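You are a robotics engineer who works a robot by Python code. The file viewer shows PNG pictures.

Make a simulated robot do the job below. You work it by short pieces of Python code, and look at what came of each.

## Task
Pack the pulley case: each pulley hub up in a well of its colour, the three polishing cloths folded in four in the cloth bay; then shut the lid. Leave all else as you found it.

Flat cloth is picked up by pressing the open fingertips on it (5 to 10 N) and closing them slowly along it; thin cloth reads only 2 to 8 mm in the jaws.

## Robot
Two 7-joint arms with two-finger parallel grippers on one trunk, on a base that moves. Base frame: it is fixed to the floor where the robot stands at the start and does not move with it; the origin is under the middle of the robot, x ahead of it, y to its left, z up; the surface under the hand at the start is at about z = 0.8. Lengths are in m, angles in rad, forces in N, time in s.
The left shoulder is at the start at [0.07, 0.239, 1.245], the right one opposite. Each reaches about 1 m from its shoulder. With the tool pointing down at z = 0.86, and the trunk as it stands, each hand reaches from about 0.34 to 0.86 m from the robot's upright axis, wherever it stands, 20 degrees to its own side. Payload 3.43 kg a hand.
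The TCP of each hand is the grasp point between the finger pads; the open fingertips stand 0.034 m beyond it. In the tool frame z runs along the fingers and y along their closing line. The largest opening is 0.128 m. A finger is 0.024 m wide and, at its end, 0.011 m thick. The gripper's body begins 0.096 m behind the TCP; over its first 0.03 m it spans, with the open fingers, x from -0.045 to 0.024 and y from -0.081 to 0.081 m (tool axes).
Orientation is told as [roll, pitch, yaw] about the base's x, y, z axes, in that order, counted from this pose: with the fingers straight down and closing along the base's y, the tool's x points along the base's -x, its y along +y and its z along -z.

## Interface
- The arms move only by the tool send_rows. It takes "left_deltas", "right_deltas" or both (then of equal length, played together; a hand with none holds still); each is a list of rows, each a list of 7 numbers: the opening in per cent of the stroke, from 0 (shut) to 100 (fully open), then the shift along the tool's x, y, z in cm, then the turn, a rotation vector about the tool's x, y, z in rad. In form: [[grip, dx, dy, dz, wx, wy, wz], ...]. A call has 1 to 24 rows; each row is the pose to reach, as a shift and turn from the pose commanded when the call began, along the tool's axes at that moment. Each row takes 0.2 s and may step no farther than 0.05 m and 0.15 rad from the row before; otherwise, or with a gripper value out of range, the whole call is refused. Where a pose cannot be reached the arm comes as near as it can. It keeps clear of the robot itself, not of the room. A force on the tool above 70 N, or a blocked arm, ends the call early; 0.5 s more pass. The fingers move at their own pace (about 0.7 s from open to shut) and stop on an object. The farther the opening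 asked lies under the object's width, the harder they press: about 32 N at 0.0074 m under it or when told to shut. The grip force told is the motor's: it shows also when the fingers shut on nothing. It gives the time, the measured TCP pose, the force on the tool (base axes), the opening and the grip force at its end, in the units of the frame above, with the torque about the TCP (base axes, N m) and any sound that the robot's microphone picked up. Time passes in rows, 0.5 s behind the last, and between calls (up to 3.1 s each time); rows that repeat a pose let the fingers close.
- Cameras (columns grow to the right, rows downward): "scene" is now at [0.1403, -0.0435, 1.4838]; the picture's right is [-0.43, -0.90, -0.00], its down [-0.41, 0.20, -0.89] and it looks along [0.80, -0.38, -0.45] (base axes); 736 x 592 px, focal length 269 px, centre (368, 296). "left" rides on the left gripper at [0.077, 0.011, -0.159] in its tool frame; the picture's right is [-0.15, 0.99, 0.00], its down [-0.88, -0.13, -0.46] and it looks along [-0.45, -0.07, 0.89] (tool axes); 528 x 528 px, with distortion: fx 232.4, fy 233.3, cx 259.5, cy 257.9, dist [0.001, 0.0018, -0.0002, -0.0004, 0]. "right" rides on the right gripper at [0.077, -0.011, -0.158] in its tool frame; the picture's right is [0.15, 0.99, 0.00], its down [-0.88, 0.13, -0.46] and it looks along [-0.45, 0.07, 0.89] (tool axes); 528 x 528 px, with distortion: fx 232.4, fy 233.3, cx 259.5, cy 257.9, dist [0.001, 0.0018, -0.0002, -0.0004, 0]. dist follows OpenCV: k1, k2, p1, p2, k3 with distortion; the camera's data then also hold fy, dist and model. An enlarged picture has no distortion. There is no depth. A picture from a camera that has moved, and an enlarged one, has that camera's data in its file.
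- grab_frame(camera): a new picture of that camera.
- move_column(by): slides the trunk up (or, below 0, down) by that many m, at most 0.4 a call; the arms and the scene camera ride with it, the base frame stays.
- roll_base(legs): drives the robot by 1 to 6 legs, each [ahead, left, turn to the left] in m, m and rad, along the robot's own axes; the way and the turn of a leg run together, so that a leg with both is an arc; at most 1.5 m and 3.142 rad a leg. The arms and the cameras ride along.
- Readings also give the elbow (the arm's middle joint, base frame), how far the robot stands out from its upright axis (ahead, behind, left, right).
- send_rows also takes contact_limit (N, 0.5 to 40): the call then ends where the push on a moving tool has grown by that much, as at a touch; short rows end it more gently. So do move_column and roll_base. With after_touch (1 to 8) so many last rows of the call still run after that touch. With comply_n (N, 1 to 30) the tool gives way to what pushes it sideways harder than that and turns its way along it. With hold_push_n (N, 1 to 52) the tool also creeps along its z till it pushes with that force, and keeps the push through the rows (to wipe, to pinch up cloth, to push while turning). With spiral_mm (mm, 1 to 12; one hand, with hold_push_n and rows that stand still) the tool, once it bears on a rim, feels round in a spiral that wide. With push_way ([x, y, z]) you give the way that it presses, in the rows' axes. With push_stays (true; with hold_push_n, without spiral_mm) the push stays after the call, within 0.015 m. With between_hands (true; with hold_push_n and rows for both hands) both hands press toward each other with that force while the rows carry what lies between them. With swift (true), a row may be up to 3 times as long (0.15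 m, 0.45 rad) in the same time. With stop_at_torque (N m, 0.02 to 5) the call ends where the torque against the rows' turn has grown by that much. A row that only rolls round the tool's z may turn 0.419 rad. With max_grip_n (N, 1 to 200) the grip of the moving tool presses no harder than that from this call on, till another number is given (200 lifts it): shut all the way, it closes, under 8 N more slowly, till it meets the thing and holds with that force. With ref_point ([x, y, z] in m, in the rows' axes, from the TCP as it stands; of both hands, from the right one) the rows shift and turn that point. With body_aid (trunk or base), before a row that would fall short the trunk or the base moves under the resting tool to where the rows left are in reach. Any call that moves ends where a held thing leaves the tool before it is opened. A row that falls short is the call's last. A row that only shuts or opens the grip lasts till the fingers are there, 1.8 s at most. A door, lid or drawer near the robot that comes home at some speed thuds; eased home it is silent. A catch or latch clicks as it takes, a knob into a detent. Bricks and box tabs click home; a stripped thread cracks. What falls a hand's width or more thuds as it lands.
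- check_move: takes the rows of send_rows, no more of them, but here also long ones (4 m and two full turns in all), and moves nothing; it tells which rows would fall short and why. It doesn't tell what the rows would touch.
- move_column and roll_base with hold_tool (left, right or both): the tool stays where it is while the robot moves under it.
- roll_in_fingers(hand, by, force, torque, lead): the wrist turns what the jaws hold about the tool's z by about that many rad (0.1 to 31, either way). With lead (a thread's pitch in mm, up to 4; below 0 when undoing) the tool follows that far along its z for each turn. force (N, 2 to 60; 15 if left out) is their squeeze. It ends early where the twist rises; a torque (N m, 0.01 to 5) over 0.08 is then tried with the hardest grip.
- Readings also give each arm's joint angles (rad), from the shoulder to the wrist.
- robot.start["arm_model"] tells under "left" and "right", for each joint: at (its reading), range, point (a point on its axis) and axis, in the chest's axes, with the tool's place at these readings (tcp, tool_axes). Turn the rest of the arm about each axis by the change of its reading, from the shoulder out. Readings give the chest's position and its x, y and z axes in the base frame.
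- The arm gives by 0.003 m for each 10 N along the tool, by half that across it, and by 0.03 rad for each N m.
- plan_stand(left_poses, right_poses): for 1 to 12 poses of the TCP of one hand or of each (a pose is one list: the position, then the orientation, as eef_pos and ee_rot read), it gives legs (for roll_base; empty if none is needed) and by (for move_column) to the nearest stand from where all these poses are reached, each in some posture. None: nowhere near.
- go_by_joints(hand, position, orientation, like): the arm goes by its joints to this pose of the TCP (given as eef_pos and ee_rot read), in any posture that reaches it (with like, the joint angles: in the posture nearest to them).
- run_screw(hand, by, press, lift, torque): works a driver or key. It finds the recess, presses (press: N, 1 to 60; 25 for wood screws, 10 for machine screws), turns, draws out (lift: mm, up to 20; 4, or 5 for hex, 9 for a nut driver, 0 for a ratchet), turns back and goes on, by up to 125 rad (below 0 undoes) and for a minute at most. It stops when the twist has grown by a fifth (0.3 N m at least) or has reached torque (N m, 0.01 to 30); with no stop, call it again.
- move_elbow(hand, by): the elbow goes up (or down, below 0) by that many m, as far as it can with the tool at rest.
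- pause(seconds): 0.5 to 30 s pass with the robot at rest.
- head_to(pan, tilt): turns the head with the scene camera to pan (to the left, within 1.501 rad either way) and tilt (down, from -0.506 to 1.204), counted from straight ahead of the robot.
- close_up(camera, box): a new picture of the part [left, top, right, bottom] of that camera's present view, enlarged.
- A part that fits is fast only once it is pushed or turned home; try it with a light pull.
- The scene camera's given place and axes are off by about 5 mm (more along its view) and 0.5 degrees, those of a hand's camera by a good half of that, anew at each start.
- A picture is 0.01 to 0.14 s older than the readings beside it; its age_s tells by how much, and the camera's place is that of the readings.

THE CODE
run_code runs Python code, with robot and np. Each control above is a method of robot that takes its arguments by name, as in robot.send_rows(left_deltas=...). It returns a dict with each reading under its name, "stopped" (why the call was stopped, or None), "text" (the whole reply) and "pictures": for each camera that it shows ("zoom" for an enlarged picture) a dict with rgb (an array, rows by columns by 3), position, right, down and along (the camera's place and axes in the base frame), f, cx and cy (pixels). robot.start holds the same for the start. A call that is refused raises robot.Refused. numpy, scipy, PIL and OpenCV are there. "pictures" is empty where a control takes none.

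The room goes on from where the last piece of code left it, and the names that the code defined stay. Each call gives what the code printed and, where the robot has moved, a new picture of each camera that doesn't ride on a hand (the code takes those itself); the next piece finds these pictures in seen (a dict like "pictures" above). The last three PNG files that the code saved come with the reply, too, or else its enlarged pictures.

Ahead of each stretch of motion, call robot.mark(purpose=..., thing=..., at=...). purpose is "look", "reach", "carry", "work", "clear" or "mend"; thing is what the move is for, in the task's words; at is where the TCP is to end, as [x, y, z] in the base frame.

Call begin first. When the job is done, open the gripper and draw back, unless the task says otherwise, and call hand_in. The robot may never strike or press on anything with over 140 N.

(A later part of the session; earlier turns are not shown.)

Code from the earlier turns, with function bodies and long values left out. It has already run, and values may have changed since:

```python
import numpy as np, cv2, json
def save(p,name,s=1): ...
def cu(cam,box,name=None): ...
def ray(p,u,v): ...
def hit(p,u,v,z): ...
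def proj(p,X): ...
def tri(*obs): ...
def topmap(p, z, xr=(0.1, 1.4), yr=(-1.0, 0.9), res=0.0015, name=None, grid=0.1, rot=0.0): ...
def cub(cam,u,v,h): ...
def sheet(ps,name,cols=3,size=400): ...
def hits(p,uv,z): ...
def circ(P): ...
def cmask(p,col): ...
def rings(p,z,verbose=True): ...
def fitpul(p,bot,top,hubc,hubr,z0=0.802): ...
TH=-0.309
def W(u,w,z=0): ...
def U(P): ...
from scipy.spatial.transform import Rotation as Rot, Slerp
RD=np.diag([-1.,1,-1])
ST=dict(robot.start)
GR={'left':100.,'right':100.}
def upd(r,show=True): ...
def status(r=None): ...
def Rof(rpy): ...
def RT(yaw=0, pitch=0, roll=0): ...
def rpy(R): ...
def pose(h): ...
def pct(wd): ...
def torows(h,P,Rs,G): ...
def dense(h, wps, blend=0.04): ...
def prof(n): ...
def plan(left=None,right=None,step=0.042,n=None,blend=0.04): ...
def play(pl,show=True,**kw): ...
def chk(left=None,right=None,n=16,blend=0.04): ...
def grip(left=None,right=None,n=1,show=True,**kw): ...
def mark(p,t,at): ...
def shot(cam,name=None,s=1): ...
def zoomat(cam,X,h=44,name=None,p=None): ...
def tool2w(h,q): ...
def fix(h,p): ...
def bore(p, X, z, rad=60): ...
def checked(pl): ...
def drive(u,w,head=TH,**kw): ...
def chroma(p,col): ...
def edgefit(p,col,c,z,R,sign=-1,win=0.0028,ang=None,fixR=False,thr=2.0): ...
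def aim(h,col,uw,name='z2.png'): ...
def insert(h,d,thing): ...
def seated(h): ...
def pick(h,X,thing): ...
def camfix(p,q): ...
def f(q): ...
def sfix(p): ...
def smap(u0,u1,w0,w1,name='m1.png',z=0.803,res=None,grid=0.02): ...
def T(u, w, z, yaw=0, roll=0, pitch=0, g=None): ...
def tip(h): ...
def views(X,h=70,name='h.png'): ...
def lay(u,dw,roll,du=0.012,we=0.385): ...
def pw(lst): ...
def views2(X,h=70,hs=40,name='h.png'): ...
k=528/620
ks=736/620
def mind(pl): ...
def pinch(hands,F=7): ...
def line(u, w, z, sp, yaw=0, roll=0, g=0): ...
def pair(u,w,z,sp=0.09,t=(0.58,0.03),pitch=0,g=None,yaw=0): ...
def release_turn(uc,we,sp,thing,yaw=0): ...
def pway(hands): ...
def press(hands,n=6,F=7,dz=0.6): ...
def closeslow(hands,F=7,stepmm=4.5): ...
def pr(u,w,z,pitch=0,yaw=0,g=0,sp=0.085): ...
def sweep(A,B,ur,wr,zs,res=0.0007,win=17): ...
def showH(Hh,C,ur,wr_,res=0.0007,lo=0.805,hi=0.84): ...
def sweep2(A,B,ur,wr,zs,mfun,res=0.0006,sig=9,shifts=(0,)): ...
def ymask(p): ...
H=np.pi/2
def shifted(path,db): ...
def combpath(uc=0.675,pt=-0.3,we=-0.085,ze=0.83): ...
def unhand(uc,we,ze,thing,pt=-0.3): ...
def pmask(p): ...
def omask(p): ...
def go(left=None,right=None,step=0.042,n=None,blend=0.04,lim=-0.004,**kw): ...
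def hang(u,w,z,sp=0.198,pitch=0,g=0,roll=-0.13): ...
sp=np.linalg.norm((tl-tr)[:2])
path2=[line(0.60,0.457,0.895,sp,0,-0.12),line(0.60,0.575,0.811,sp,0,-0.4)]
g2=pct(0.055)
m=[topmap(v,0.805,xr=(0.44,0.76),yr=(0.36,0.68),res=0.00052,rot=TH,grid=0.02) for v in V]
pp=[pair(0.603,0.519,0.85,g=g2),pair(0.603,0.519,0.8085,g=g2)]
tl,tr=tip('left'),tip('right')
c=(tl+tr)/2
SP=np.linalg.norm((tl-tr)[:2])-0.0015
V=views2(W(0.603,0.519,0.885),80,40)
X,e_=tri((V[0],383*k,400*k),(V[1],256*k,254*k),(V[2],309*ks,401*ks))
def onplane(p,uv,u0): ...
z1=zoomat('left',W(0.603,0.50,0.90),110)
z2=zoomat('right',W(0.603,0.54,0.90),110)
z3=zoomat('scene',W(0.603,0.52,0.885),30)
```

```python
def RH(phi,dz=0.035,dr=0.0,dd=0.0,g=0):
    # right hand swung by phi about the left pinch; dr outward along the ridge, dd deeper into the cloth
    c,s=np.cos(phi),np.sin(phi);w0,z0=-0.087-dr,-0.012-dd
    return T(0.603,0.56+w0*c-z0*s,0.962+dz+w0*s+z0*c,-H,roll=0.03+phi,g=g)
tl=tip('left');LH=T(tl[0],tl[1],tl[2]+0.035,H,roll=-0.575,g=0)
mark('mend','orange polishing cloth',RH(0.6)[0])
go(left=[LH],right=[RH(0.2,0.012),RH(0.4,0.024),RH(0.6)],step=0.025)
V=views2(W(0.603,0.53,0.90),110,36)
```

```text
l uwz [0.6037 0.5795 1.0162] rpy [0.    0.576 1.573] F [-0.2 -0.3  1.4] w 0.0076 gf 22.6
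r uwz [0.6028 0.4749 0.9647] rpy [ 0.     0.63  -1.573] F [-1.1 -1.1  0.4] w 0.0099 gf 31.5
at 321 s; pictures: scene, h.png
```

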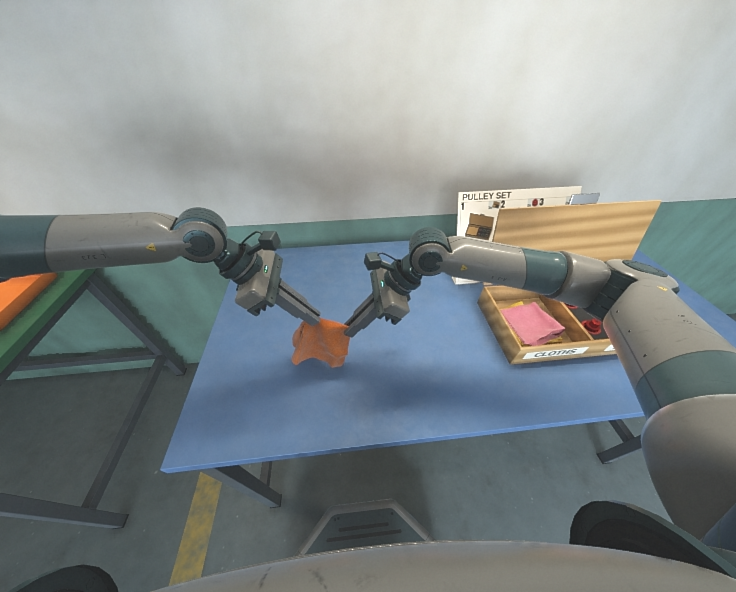

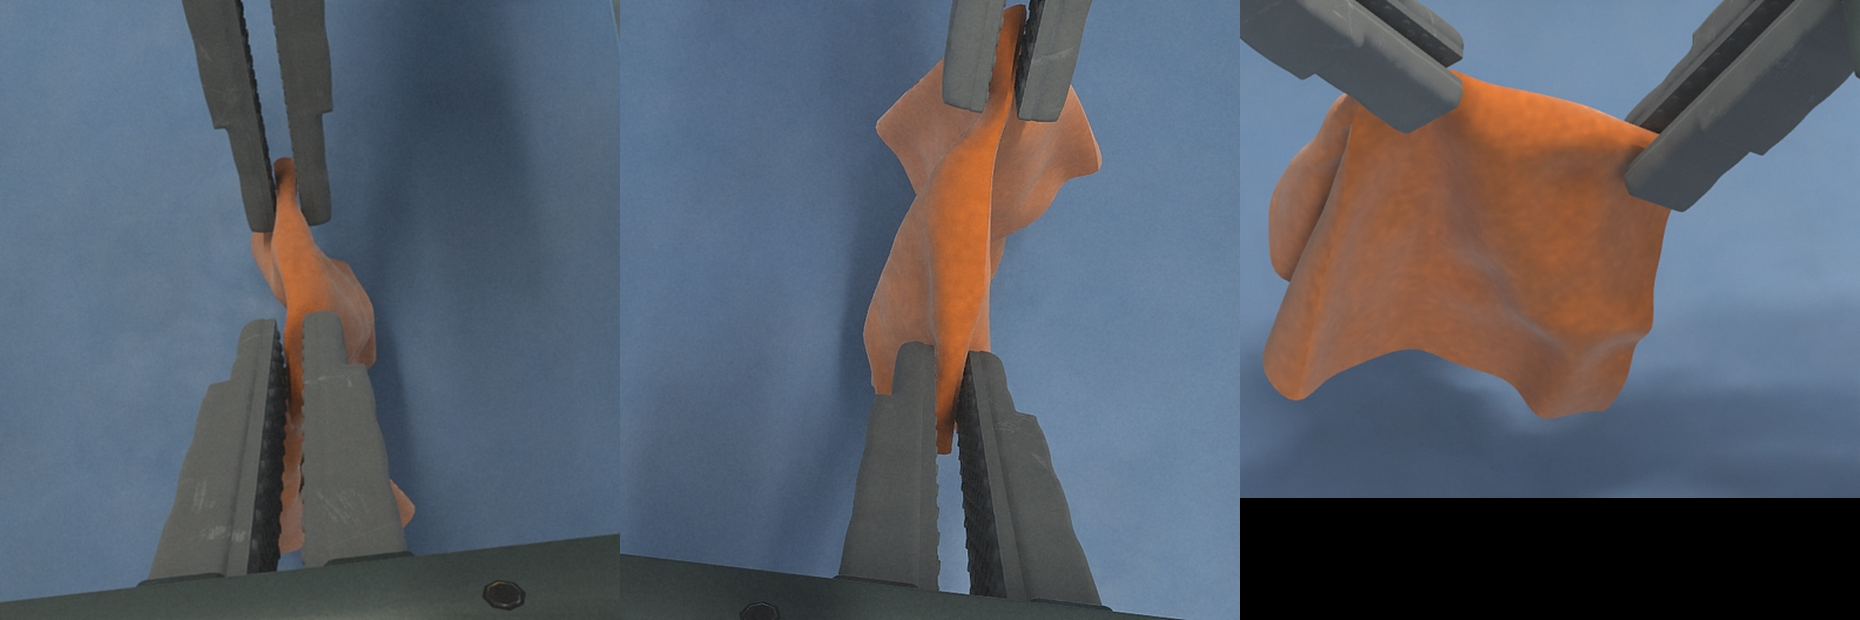

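```python
grip(right=pct(0.045))
V=views2(W(0.603,0.53,0.90),110,36)
```

```text
> left_mean force: [-0.45, -0.42, 1.53]
  > right_mean force: [-1.07, -1.38, 0.52]
l uwz [0.6032 0.5801 1.0162] rpy [0.    0.578 1.573] F [-0.7 -0.3  1.6] w 0.0076 gf 22.4
r uwz [0.6028 0.4755 0.9649] rpy [-0.002  0.63  -1.573] F [-1.1 -1.6  0.4] w 0.0448 gf 0.1
at 322 s; pictures: scene, h.png
```

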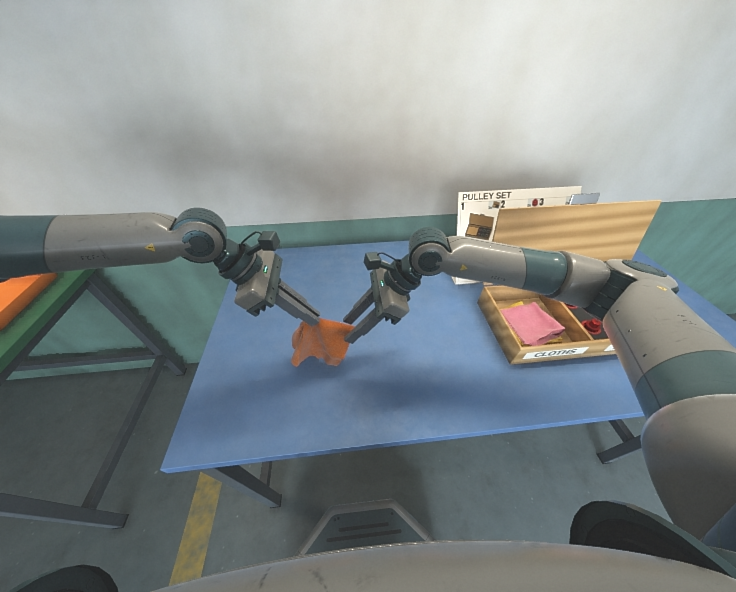

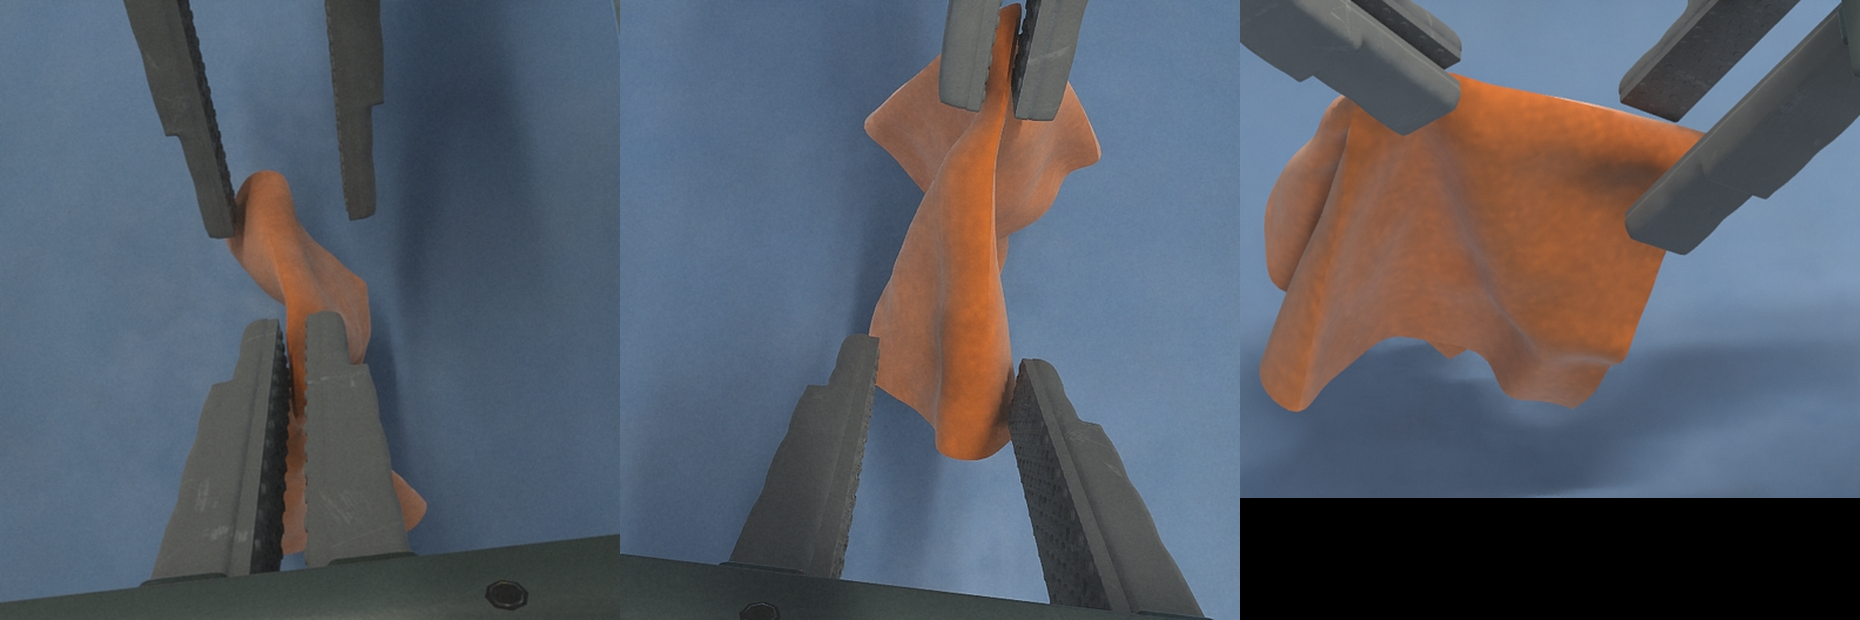

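```python
X,e_=tri((V[0],266*k,172*k),(V[1],350*k,459*k));print('ridge end',U(X),e_)
for u0 in(0.57,0.59,0.61,0.63,0.65):
    print(u0,'outer corner',onplane(V[2],(335*ks,408*ks),u0),'peek',onplane(V[2],(210*ks,358*ks),u0),'edge',onplane(V[2],(384*ks,362*ks),u0))
X,e_=tri((V[0],366*k,283*k),(V[2],384*ks,362*ks));print('edge pt',U(X),e_)
X,e_=tri((V[0],427*k,505*k),(V[1],245*k,126*k),(V[2],55*ks,411*ks));print('near tube',U(X),e_)
print(tip('right'),tip('left'))
z1=zoomat('left',W(0.603,0.50,0.90),55);z2=zoomat('right',W(0.603,0.50,0.89),60);z3=zoomat('scene',W(0.603,0.54,0.86),20)
sheet([z1,z2,z3],'h.png',cols=3,size=620)
```

```text
ridge end [0.6129 0.4737 0.9306] [0.0022, 0.0022]
0.57 outer corner [0.57   0.5302 0.8388] peek [0.57   0.5698 0.8801] edge [0.57   0.5105 0.8672]
0.59 outer corner [0.59   0.5326 0.804 ] peek [0.59   0.5746 0.8477] edge [0.59   0.5119 0.8341]
0.61 outer corner [0.61   0.5351 0.7693] peek [0.61   0.5793 0.8153] edge [0.61   0.5132 0.8009]
0.63 outer corner [0.63   0.5376 0.7345] peek [0.63   0.5841 0.7829] edge [0.63   0.5146 0.7678]
0.65 outer corner [0.65   0.5401 0.6998] peek [0.65   0.5888 0.7505] edge [0.65   0.5159 0.7347]
edge pt [0.572  0.5098 0.8647] [0.0009, 0.0009]
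near tube [0.5589 0.6233 0.8741] [0.0005, 0.001, 0.0005]
[0.6028 0.4956 0.9374] [0.6032 0.5615 0.9877]
at 322 s; pictures: h.png
```

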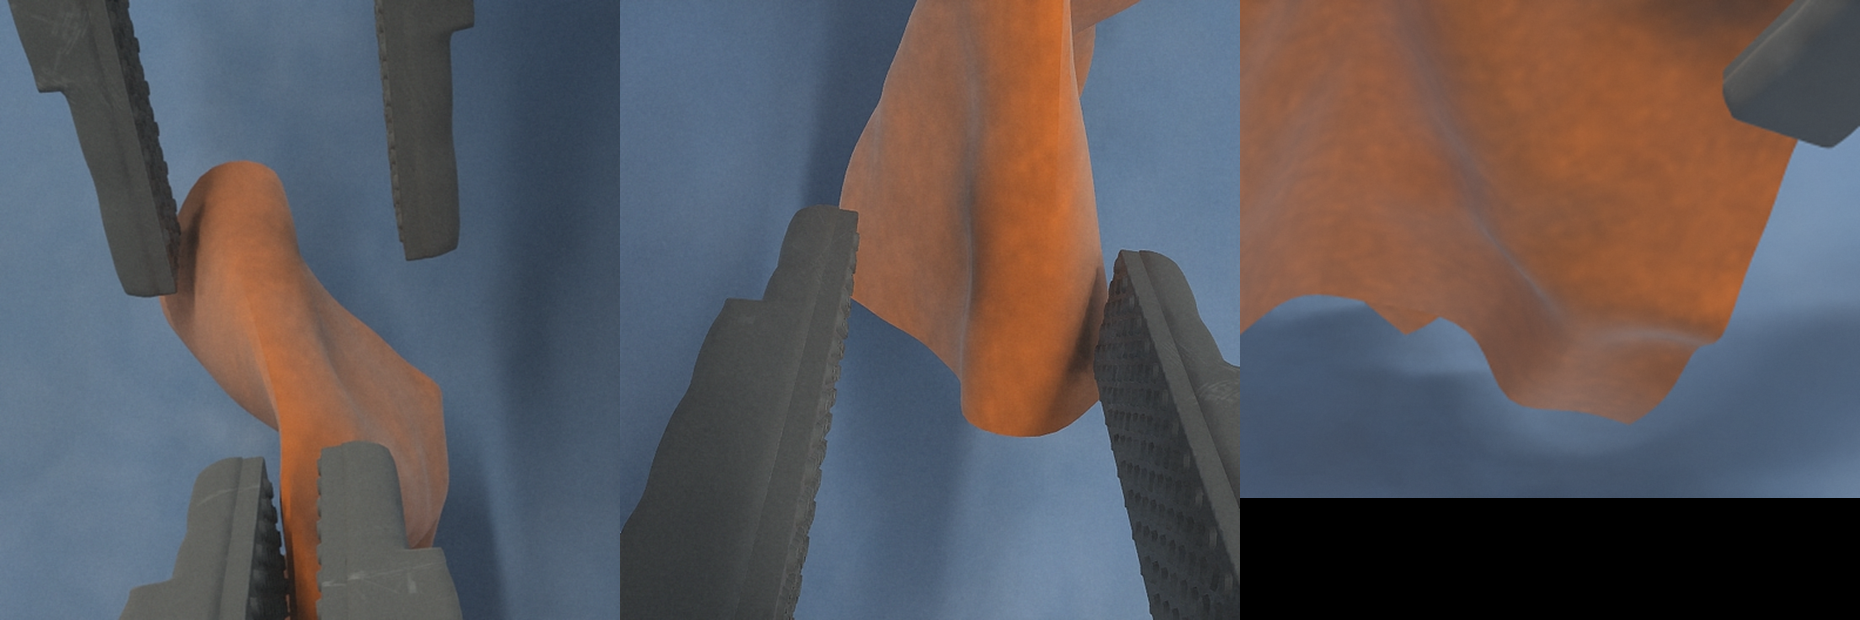

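```python
def about(h,phi,C,dz=0,g=None,back=0):
    # present pose of hand h turned by phi about the table's u axis through C=(w,z)
    p,R=pose(h);Q=Rot.from_rotvec(W(1,0,0)*phi).as_matrix();c=W(0.603,C[0],C[1])
    R2=Q@R;return (c+Q@(p-c)+[0,0,dz]-back*R2[:,2],R2,g)
C=(0.565,0.995)
wl=[about('left',f*0.95,C,0.035*f,0) for f in(0.33,0.66,1)]
wr=[about('right',0.1,C,0.012,pct(0.06),0.035),about('right',0.48,C,0.024,pct(0.06),0.045),about('right',0.85,C,0.035,pct(0.06),0.045)]
print(mind(plan(left=wl,right=wr)))
mark('mend','orange polishing cloth',wr[-1][0])
go(left=wl,right=wr,step=0.03)
print(tip('left'),tip('right'),ST['right_joint angles'],U(ST['right_elbow']))
V=views2(W(0.603,0.58,0.93),110,40)
```

```text
[0.043 0.045 0.047 0.048 0.05  0.05  0.05  0.052 0.053 0.054]
l uwz [0.6028 0.5569 1.0542] rpy [-0.007 -0.375  1.574] F [-0.1  0.  -1.9] w 0.0076 gf 22.7
r uwz [0.6034 0.4828 0.9473] rpy [ 0.007  1.48  -1.565] F [-2.5 -3.2  0.5] w 0.0597 gf 0.1
[0.603  0.5693 1.0226] [0.6034 0.5166 0.9442] [0.583, 0.668, -0.915, 1.836, -0.969, 0.728, -1.319] [0.3616 0.0084 0.959 ]
at 326 s; pictures: scene, h.png
```

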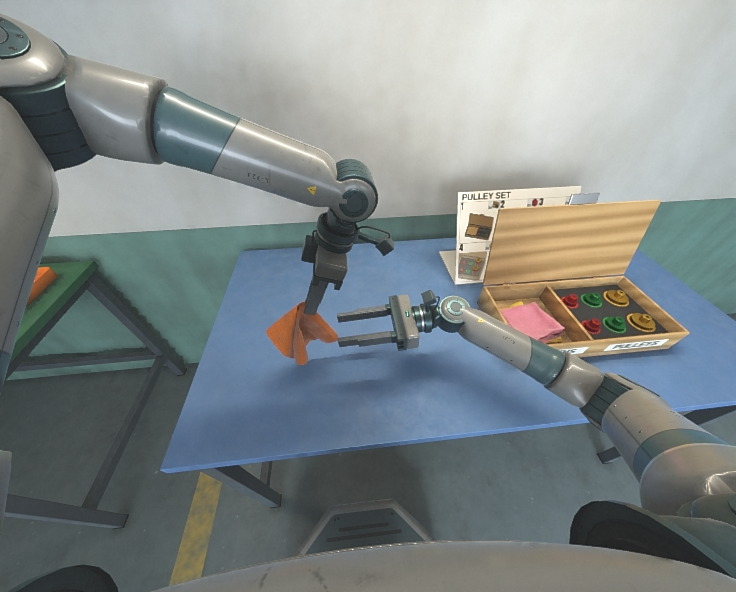

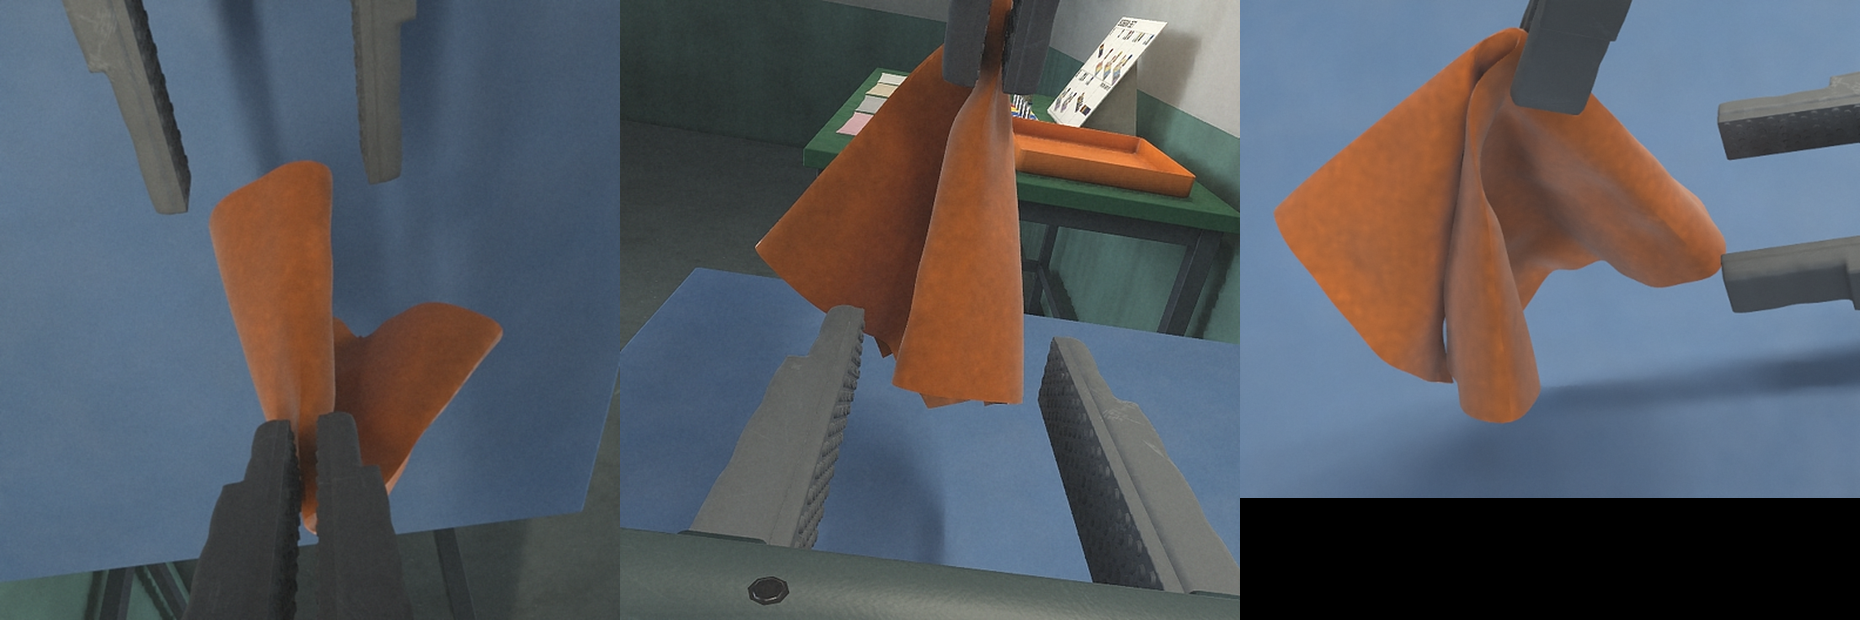

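```python
X,e_=tri((V[0],305*k,161*k),(V[1],355*k,398*k));print('ridge end',U(X),e_)
E=U(X)
z1=zoomat('left',W(0.603,0.53,0.92),60);z2=zoomat('right',W(0.603,0.55,0.905),55);z3=zoomat('scene',W(0.603,0.55,0.92),24)
sheet([z1,z2,z3],'h.png',cols=3,size=620);V2=(fix('left',z1),fix('right',z2),sfix(z3))
```

```text
ridge end [0.6032 0.5144 0.9347] [0.0101, 0.0101]
at 326 s; pictures: h.png
```

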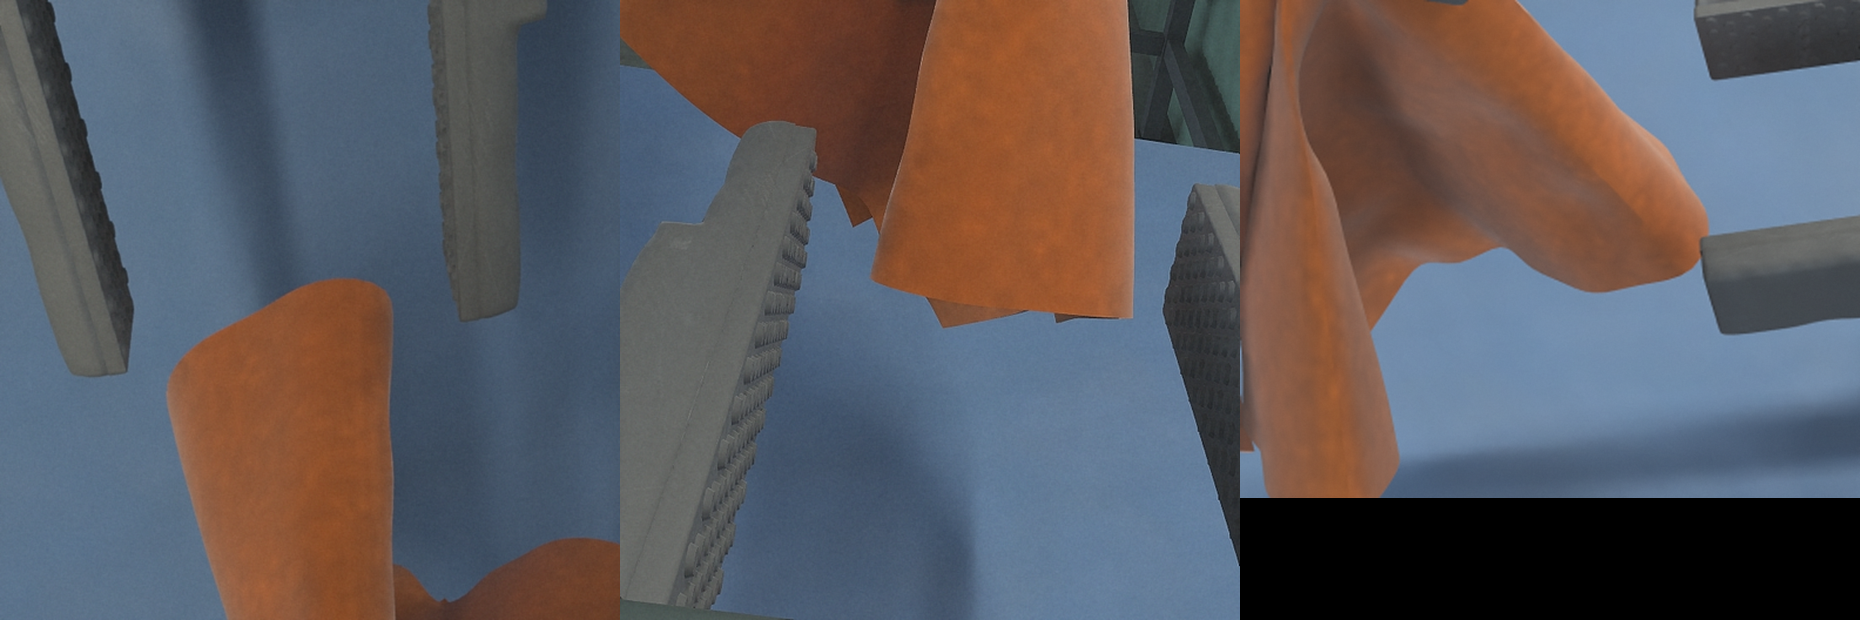

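```python
print(U(tri((V2[0],391*k,305*k),(V2[1],253*k,272*k))[0]),tri((V2[0],391*k,305*k),(V2[1],253*k,272*k))[1])
print(U(tri((V2[0],168*k,380*k),(V2[1],513*k,316*k))[0]),tri((V2[0],168*k,380*k),(V2[1],513*k,316*k))[1])
print(U(tri((V2[0],335*k,279*k),(V2[1],290*k,290*k),(V2[2],466*ks,232*ks))[0]))
for uv in((233,226),(324,327),(437,322)):
    o,d=ray(V2[1],uv[0]*k,uv[1]*k);o=U(o);d=U(d)
    print([ (o+d*(z-o[2])/d[2]).round(3).tolist() for z in(0.86,0.88,0.90)])
```

```text
[0.5852 0.5244 0.93  ] [0.0005, 0.0005]
[0.6336 0.5356 0.9214] [0.0007, 0.0007]
[0.5931 0.5181 0.9301]
[[0.577, 0.67, 0.86], [0.578, 0.633, 0.88], [0.579, 0.596, 0.9]]
[[0.606, 0.621, 0.86], [0.604, 0.589, 0.88], [0.601, 0.557, 0.9]]
[[0.636, 0.631, 0.86], [0.631, 0.598, 0.88], [0.626, 0.565, 0.9]]
at 326 s; pictures: none, as the robot has not moved
```

```python
go(right=[T(0.609,0.525,0.948,-H,roll=1.3,g=pct(0.072)),T(0.609,0.56,0.937,-H,roll=1.25,g=pct(0.072))],step=0.02)
upd(robot.send_rows(right_deltas=[[GR['right']*f,0,0,0,0,0,0] for f in list(np.linspace(0.88,0,9))+[0]]));GR['right']=0
V=views2(W(0.603,0.58,0.93),110,40)
```

```text
l uwz [0.6031 0.5568 1.0543] rpy [-0.007 -0.375  1.574] F [ 0.1  0.  -2.2] w 0.0076 gf 23.0
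r uwz [0.6088 0.528  0.9476] rpy [-0.011  1.25  -1.583] F [-2.4 -3.1  1. ] w 0.0726 gf 0.1
  > left_mean force: [0.09, 0.03, -2.0]
  > right_mean force: [-1.77, -2.89, 1.1]
l uwz [0.6031 0.5568 1.0542] rpy [-0.007 -0.375  1.574] F [ 0.   0.1 -2. ] w 0.0076 gf 23.0
r uwz [0.6084 0.5277 0.9473] rpy [-0.005  1.25  -1.578] F [-1.3 -2.9  0.9] w 0.0072 gf 21.5
at 332 s; pictures: scene, h.png
```

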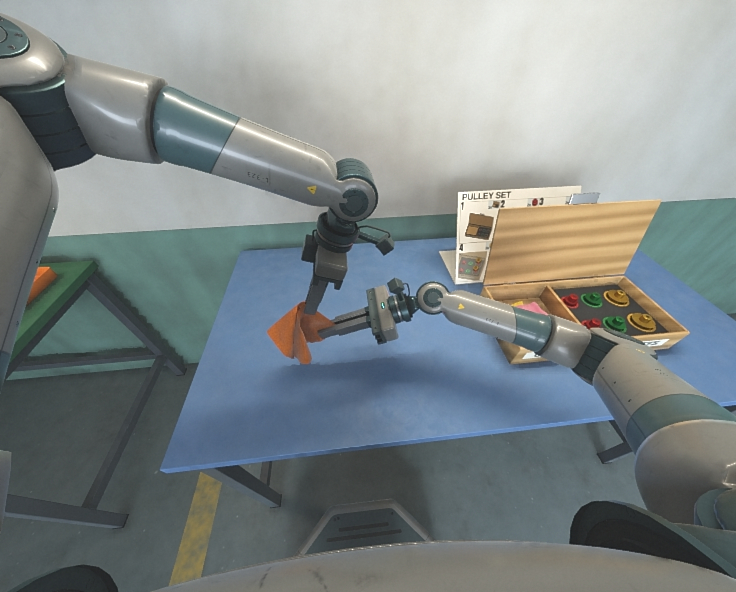

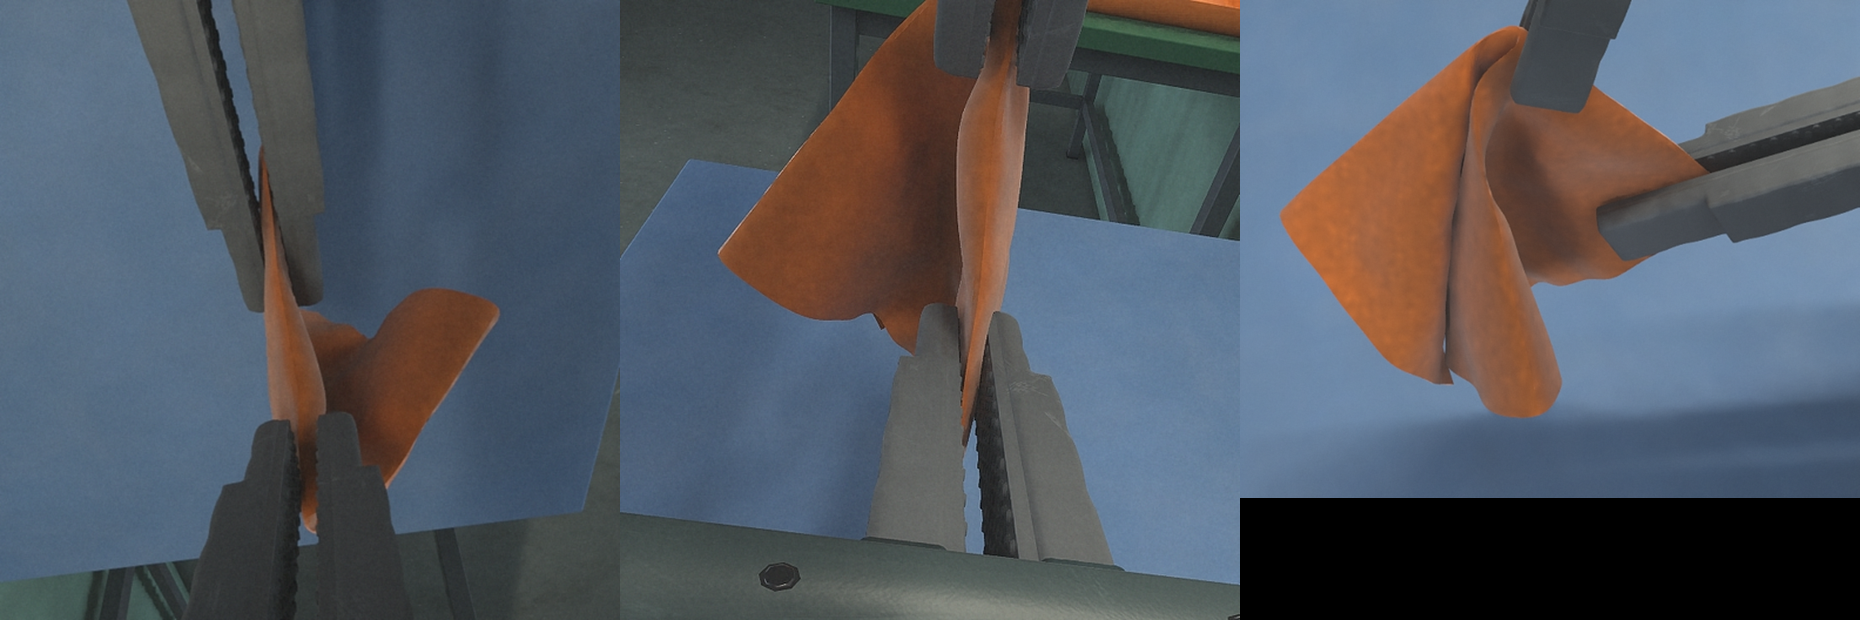

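```python
print(onplane(V[2],(472*ks,172*ks),0.608),onplane(V[2],(350*ks,88*ks),0.604))
C=(0.565,1.02)
wl=[about('left',-f*0.95,C,-0.02*f,0) for f in(0.33,0.66,1)];wr=[about('right',-f*0.95,C,-0.02*f,0) for f in(0.33,0.66,1)]
mark('mend','orange polishing cloth',wr[-1][0])
go(left=wl,right=wr,step=0.03)
print(tip('left'),tip('right'))
V=views2(W(0.603,0.53,0.92),110,36)
```

```text
[0.608  0.5198 0.9569] [0.604  0.5566 1.0133]
l uwz [0.6027 0.5876 1.0265] rpy [0.    0.576 1.574] F [-0.1 -0.2  2.1] w 0.0076 gf 22.2
r uwz [0.6089 0.4859 0.988 ] rpy [ 0.     0.298 -1.569] F [-0.5 -0.6 -0.1] w 0.0072 gf 21.2
[0.6028 0.5691 0.998 ] [0.6089 0.4959 0.9555]
at 336 s; pictures: scene, h.png
```

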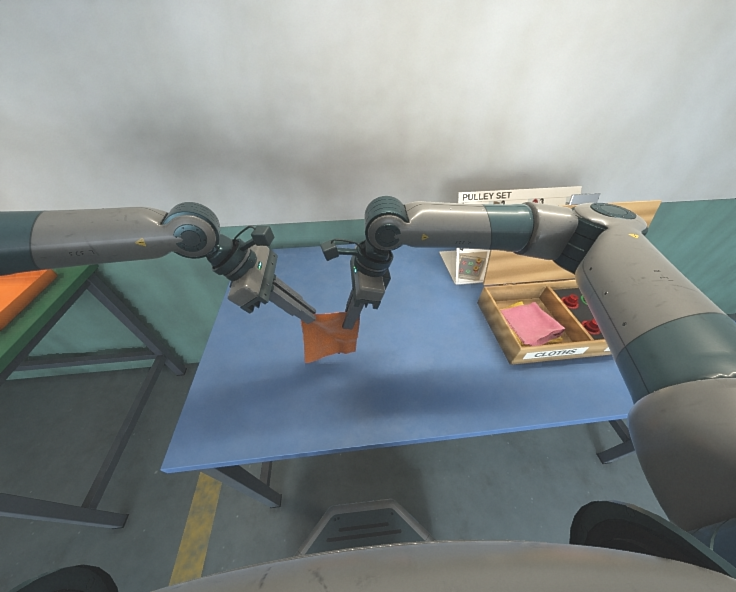

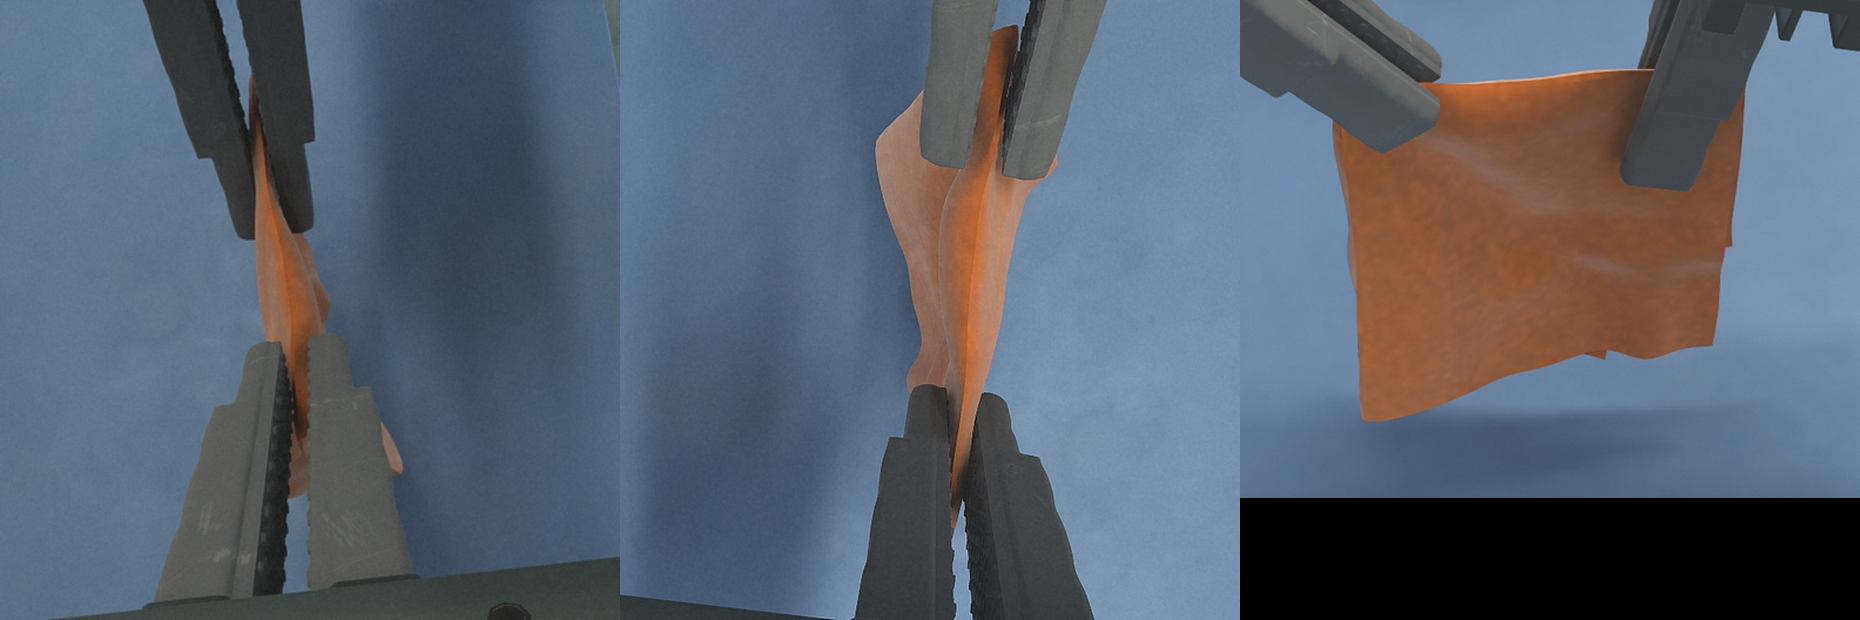

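```python
for n_,uv in(('near outer',(472,346)),('inner',(366,358)),('far?',(491,246)),('crest end',(505,75)),('near tube',(125,418))):
    print(n_,[onplane(V[2],(uv[0]*ks,uv[1]*ks),u0).round(3).tolist() for u0 in(0.58,0.595,0.61,0.625,0.64)])
z1=zoomat('left',W(0.603,0.48,0.89),60);z2=zoomat('right',W(0.603,0.49,0.89),60);z3=zoomat('scene',W(0.603,0.49,0.89),20)
sheet([z1,z2,z3],'h.png',cols=3,size=620)
```

```text
near outer [[0.58, 0.481, 0.88], [0.595, 0.481, 0.856], [0.61, 0.48, 0.832], [0.625, 0.48, 0.809], [0.64, 0.48, 0.785]]
inner [[0.58, 0.518, 0.878], [0.595, 0.52, 0.854], [0.61, 0.521, 0.831], [0.625, 0.522, 0.807], [0.64, 0.524, 0.783]]
far? [[0.58, 0.473, 0.939], [0.595, 0.472, 0.918], [0.61, 0.471, 0.897], [0.625, 0.471, 0.876], [0.64, 0.47, 0.854]]
crest end [[0.58, 0.466, 1.025], [0.595, 0.465, 1.008], [0.61, 0.464, 0.99], [0.625, 0.463, 0.973], [0.64, 0.463, 0.955]]
near tube [[0.58, 0.607, 0.853], [0.595, 0.612, 0.828], [0.61, 0.617, 0.803], [0.625, 0.622, 0.778], [0.64, 0.627, 0.754]]
at 336 s; pictures: h.png
```

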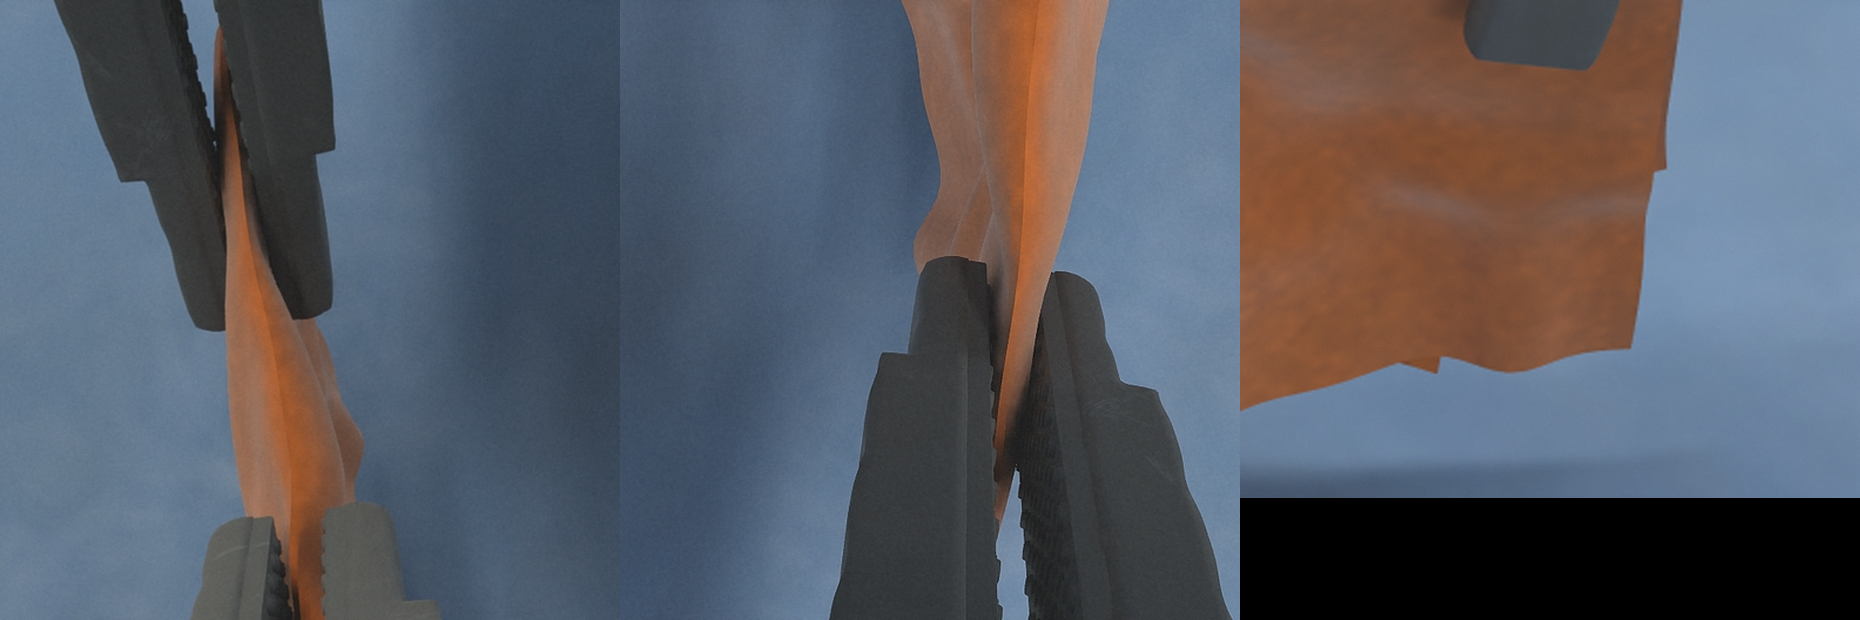

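```python
def po(uR,wR,z,pitch=0,yaw=H,dzL=0,tR=0.13,g=0,spread=0):
    Q=Rot.from_euler('z',TH+yaw).as_matrix();Pm=Rot.from_euler('y',pitch).as_matrix()
    XR=W(uR,wR,z);XL=XR+Q@(Pm@np.array([-0.005,0.0725+spread,0.0415]))+[0,0,dzL]
    RL=Q@Pm@Rot.from_euler('x',-0.6).as_matrix()@Rot.from_euler('z',H).as_matrix()@RD
    RR=Q@Pm@Rot.from_euler('x',tR).as_matrix()@Rot.from_euler('z',-H).as_matrix()@RD
    return [(XL-0.034*RL[:,2],RL,g),(XR-0.034*RR[:,2],RR,g)]
x,y,th=ST['robot x, y, heading'];b0=U([x,y,0]);db=np.array([0.083,0.083])-b0[:2]
comb=[po(0.71,0.14,0.908,-0.35),po(0.71,0.06,0.903,-0.45),po(0.71,0.01,0.888,-0.5),po(0.71,-0.058,0.834,-0.5,dzL=-0.012)]
start=shifted([po(0.71,0.20,0.95,-0.2)],db)
pre=[po(0.65,0.52,0.957,-0.05,0.6,tR=0.22)]+start
print(mind(plan(**pw(pre))).min(),checked(plan(**pw(pre+shifted(comb,db)),n=24))[:300],mind(plan(**pw(pre+shifted(comb,db)),n=24)).min())
```

```text
0.022 every row is in reach 0.021
at 336 s; pictures: scene
```

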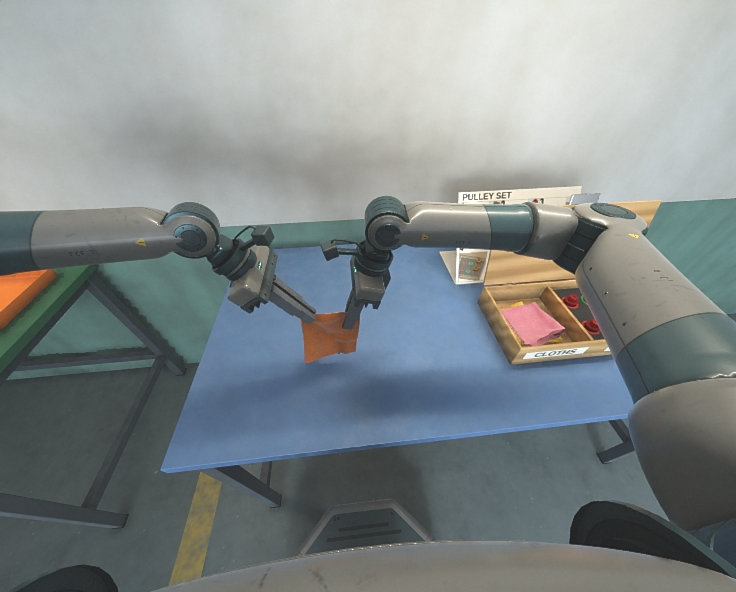

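```python
mark('carry','orange polishing cloth',comb[-1][1][0])
go(**pw(pre),step=0.03)
e_=U(ST['right_elbow']);print(e_)
assert e_[0]<0.72 and e_[2]>1.0
drive(0.083,0.083)
print(tip('left'),tip('right'),checked(plan(**pw(comb),step=0.017,blend=0.025)))
V=views2(W(0.675,0.2,0.9),110,50)
```

```text
l uwz [0.6208 0.5925 1.0176] rpy [-0.241  0.588  3.011] F [ 0.5  0.  -2. ] w 0.003 gf 8.2
r uwz [0.717  0.6034 0.983 ] rpy [0.202 0.129 0.025] F [ 0.1 -0.4  1.2] w 0.0042 gf 11.9
[0.5808 0.2589 1.204 ]
l uwz [0.618  0.1885 1.0172] rpy [-0.241  0.588  3.021] F [ 1.  -0.3 -1.5] w 0.003 gf 8.3
r uwz [0.7138 0.2008 0.9833] rpy [0.202 0.127 0.033] F [ 0.1 -0.6  0.6] w 0.0042 gf 12.5
base [0.0845 0.0847 0.    ] -0.0020000000000000018 chest [0.0892 0.0867 1.2423]
[0.6371 0.1943 0.9897] [0.7094 0.2075 0.9503] every row is in reach
at 345 s; pictures: scene, h.png
```

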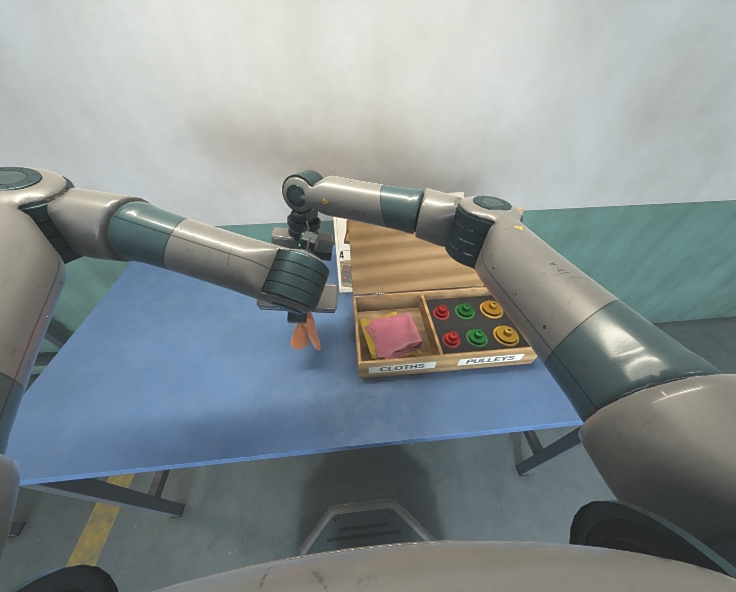

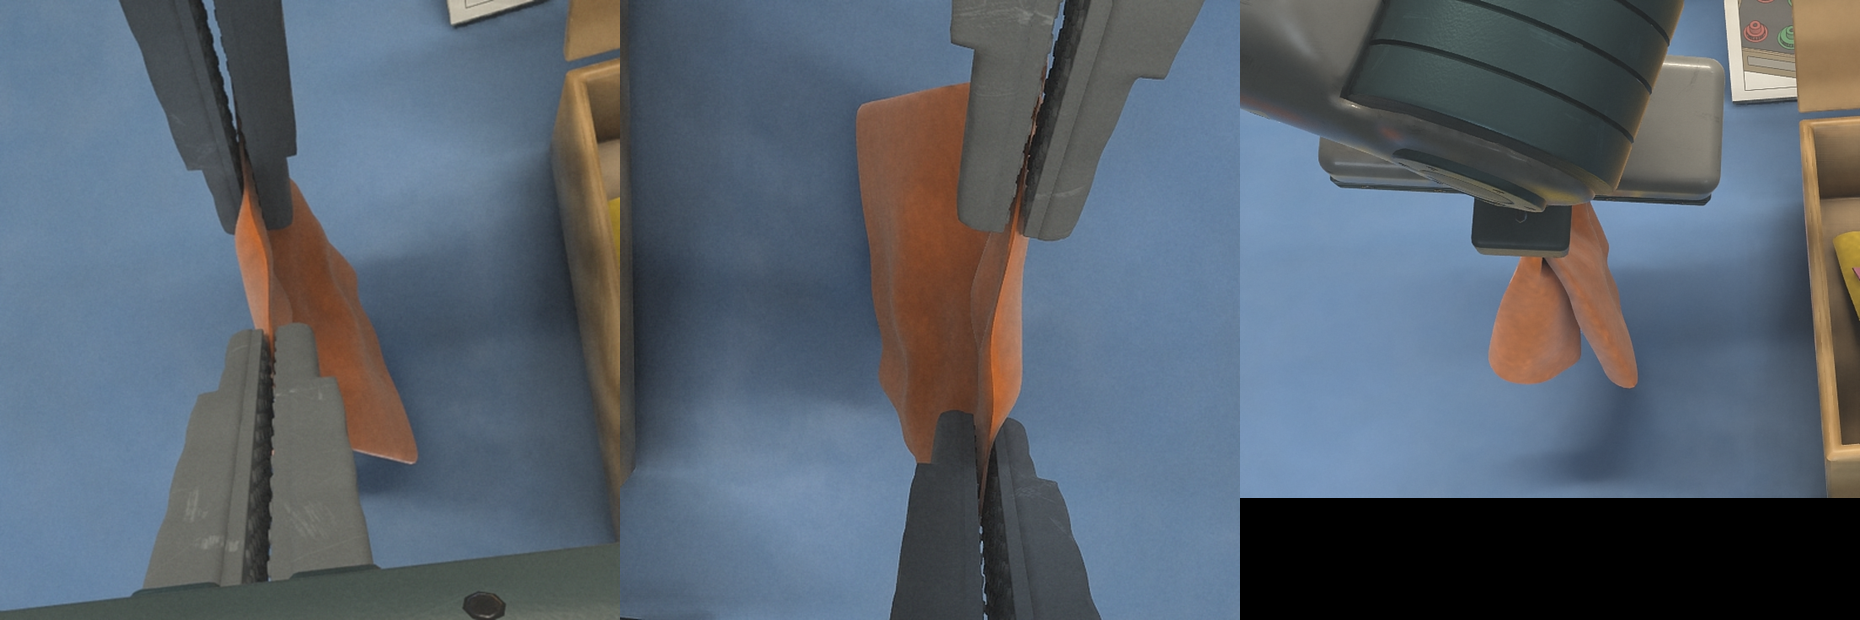

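```python
go(**pw(comb),step=0.017,blend=0.025)
print(tip('left'),tip('right'),U(ST['right_elbow']))
V=views2(W(0.675,-0.02,0.83),130,50)
```

```text
l uwz [ 0.6181 -0.0978  0.8804] rpy [-0.585  0.518  2.826] F [ 1.   0.1 -2.6] w 0.003 gf 7.6
r uwz [ 0.7139 -0.0773  0.8633] rpy [0.508 0.113 0.063] F [-0.5 -0.1  2.6] w 0.0042 gf 31.8
[ 0.6373 -0.0843  0.8558] [ 0.7095 -0.061   0.8338] [ 0.4797 -0.4011  1.11  ]
at 350 s; pictures: scene, h.png
```

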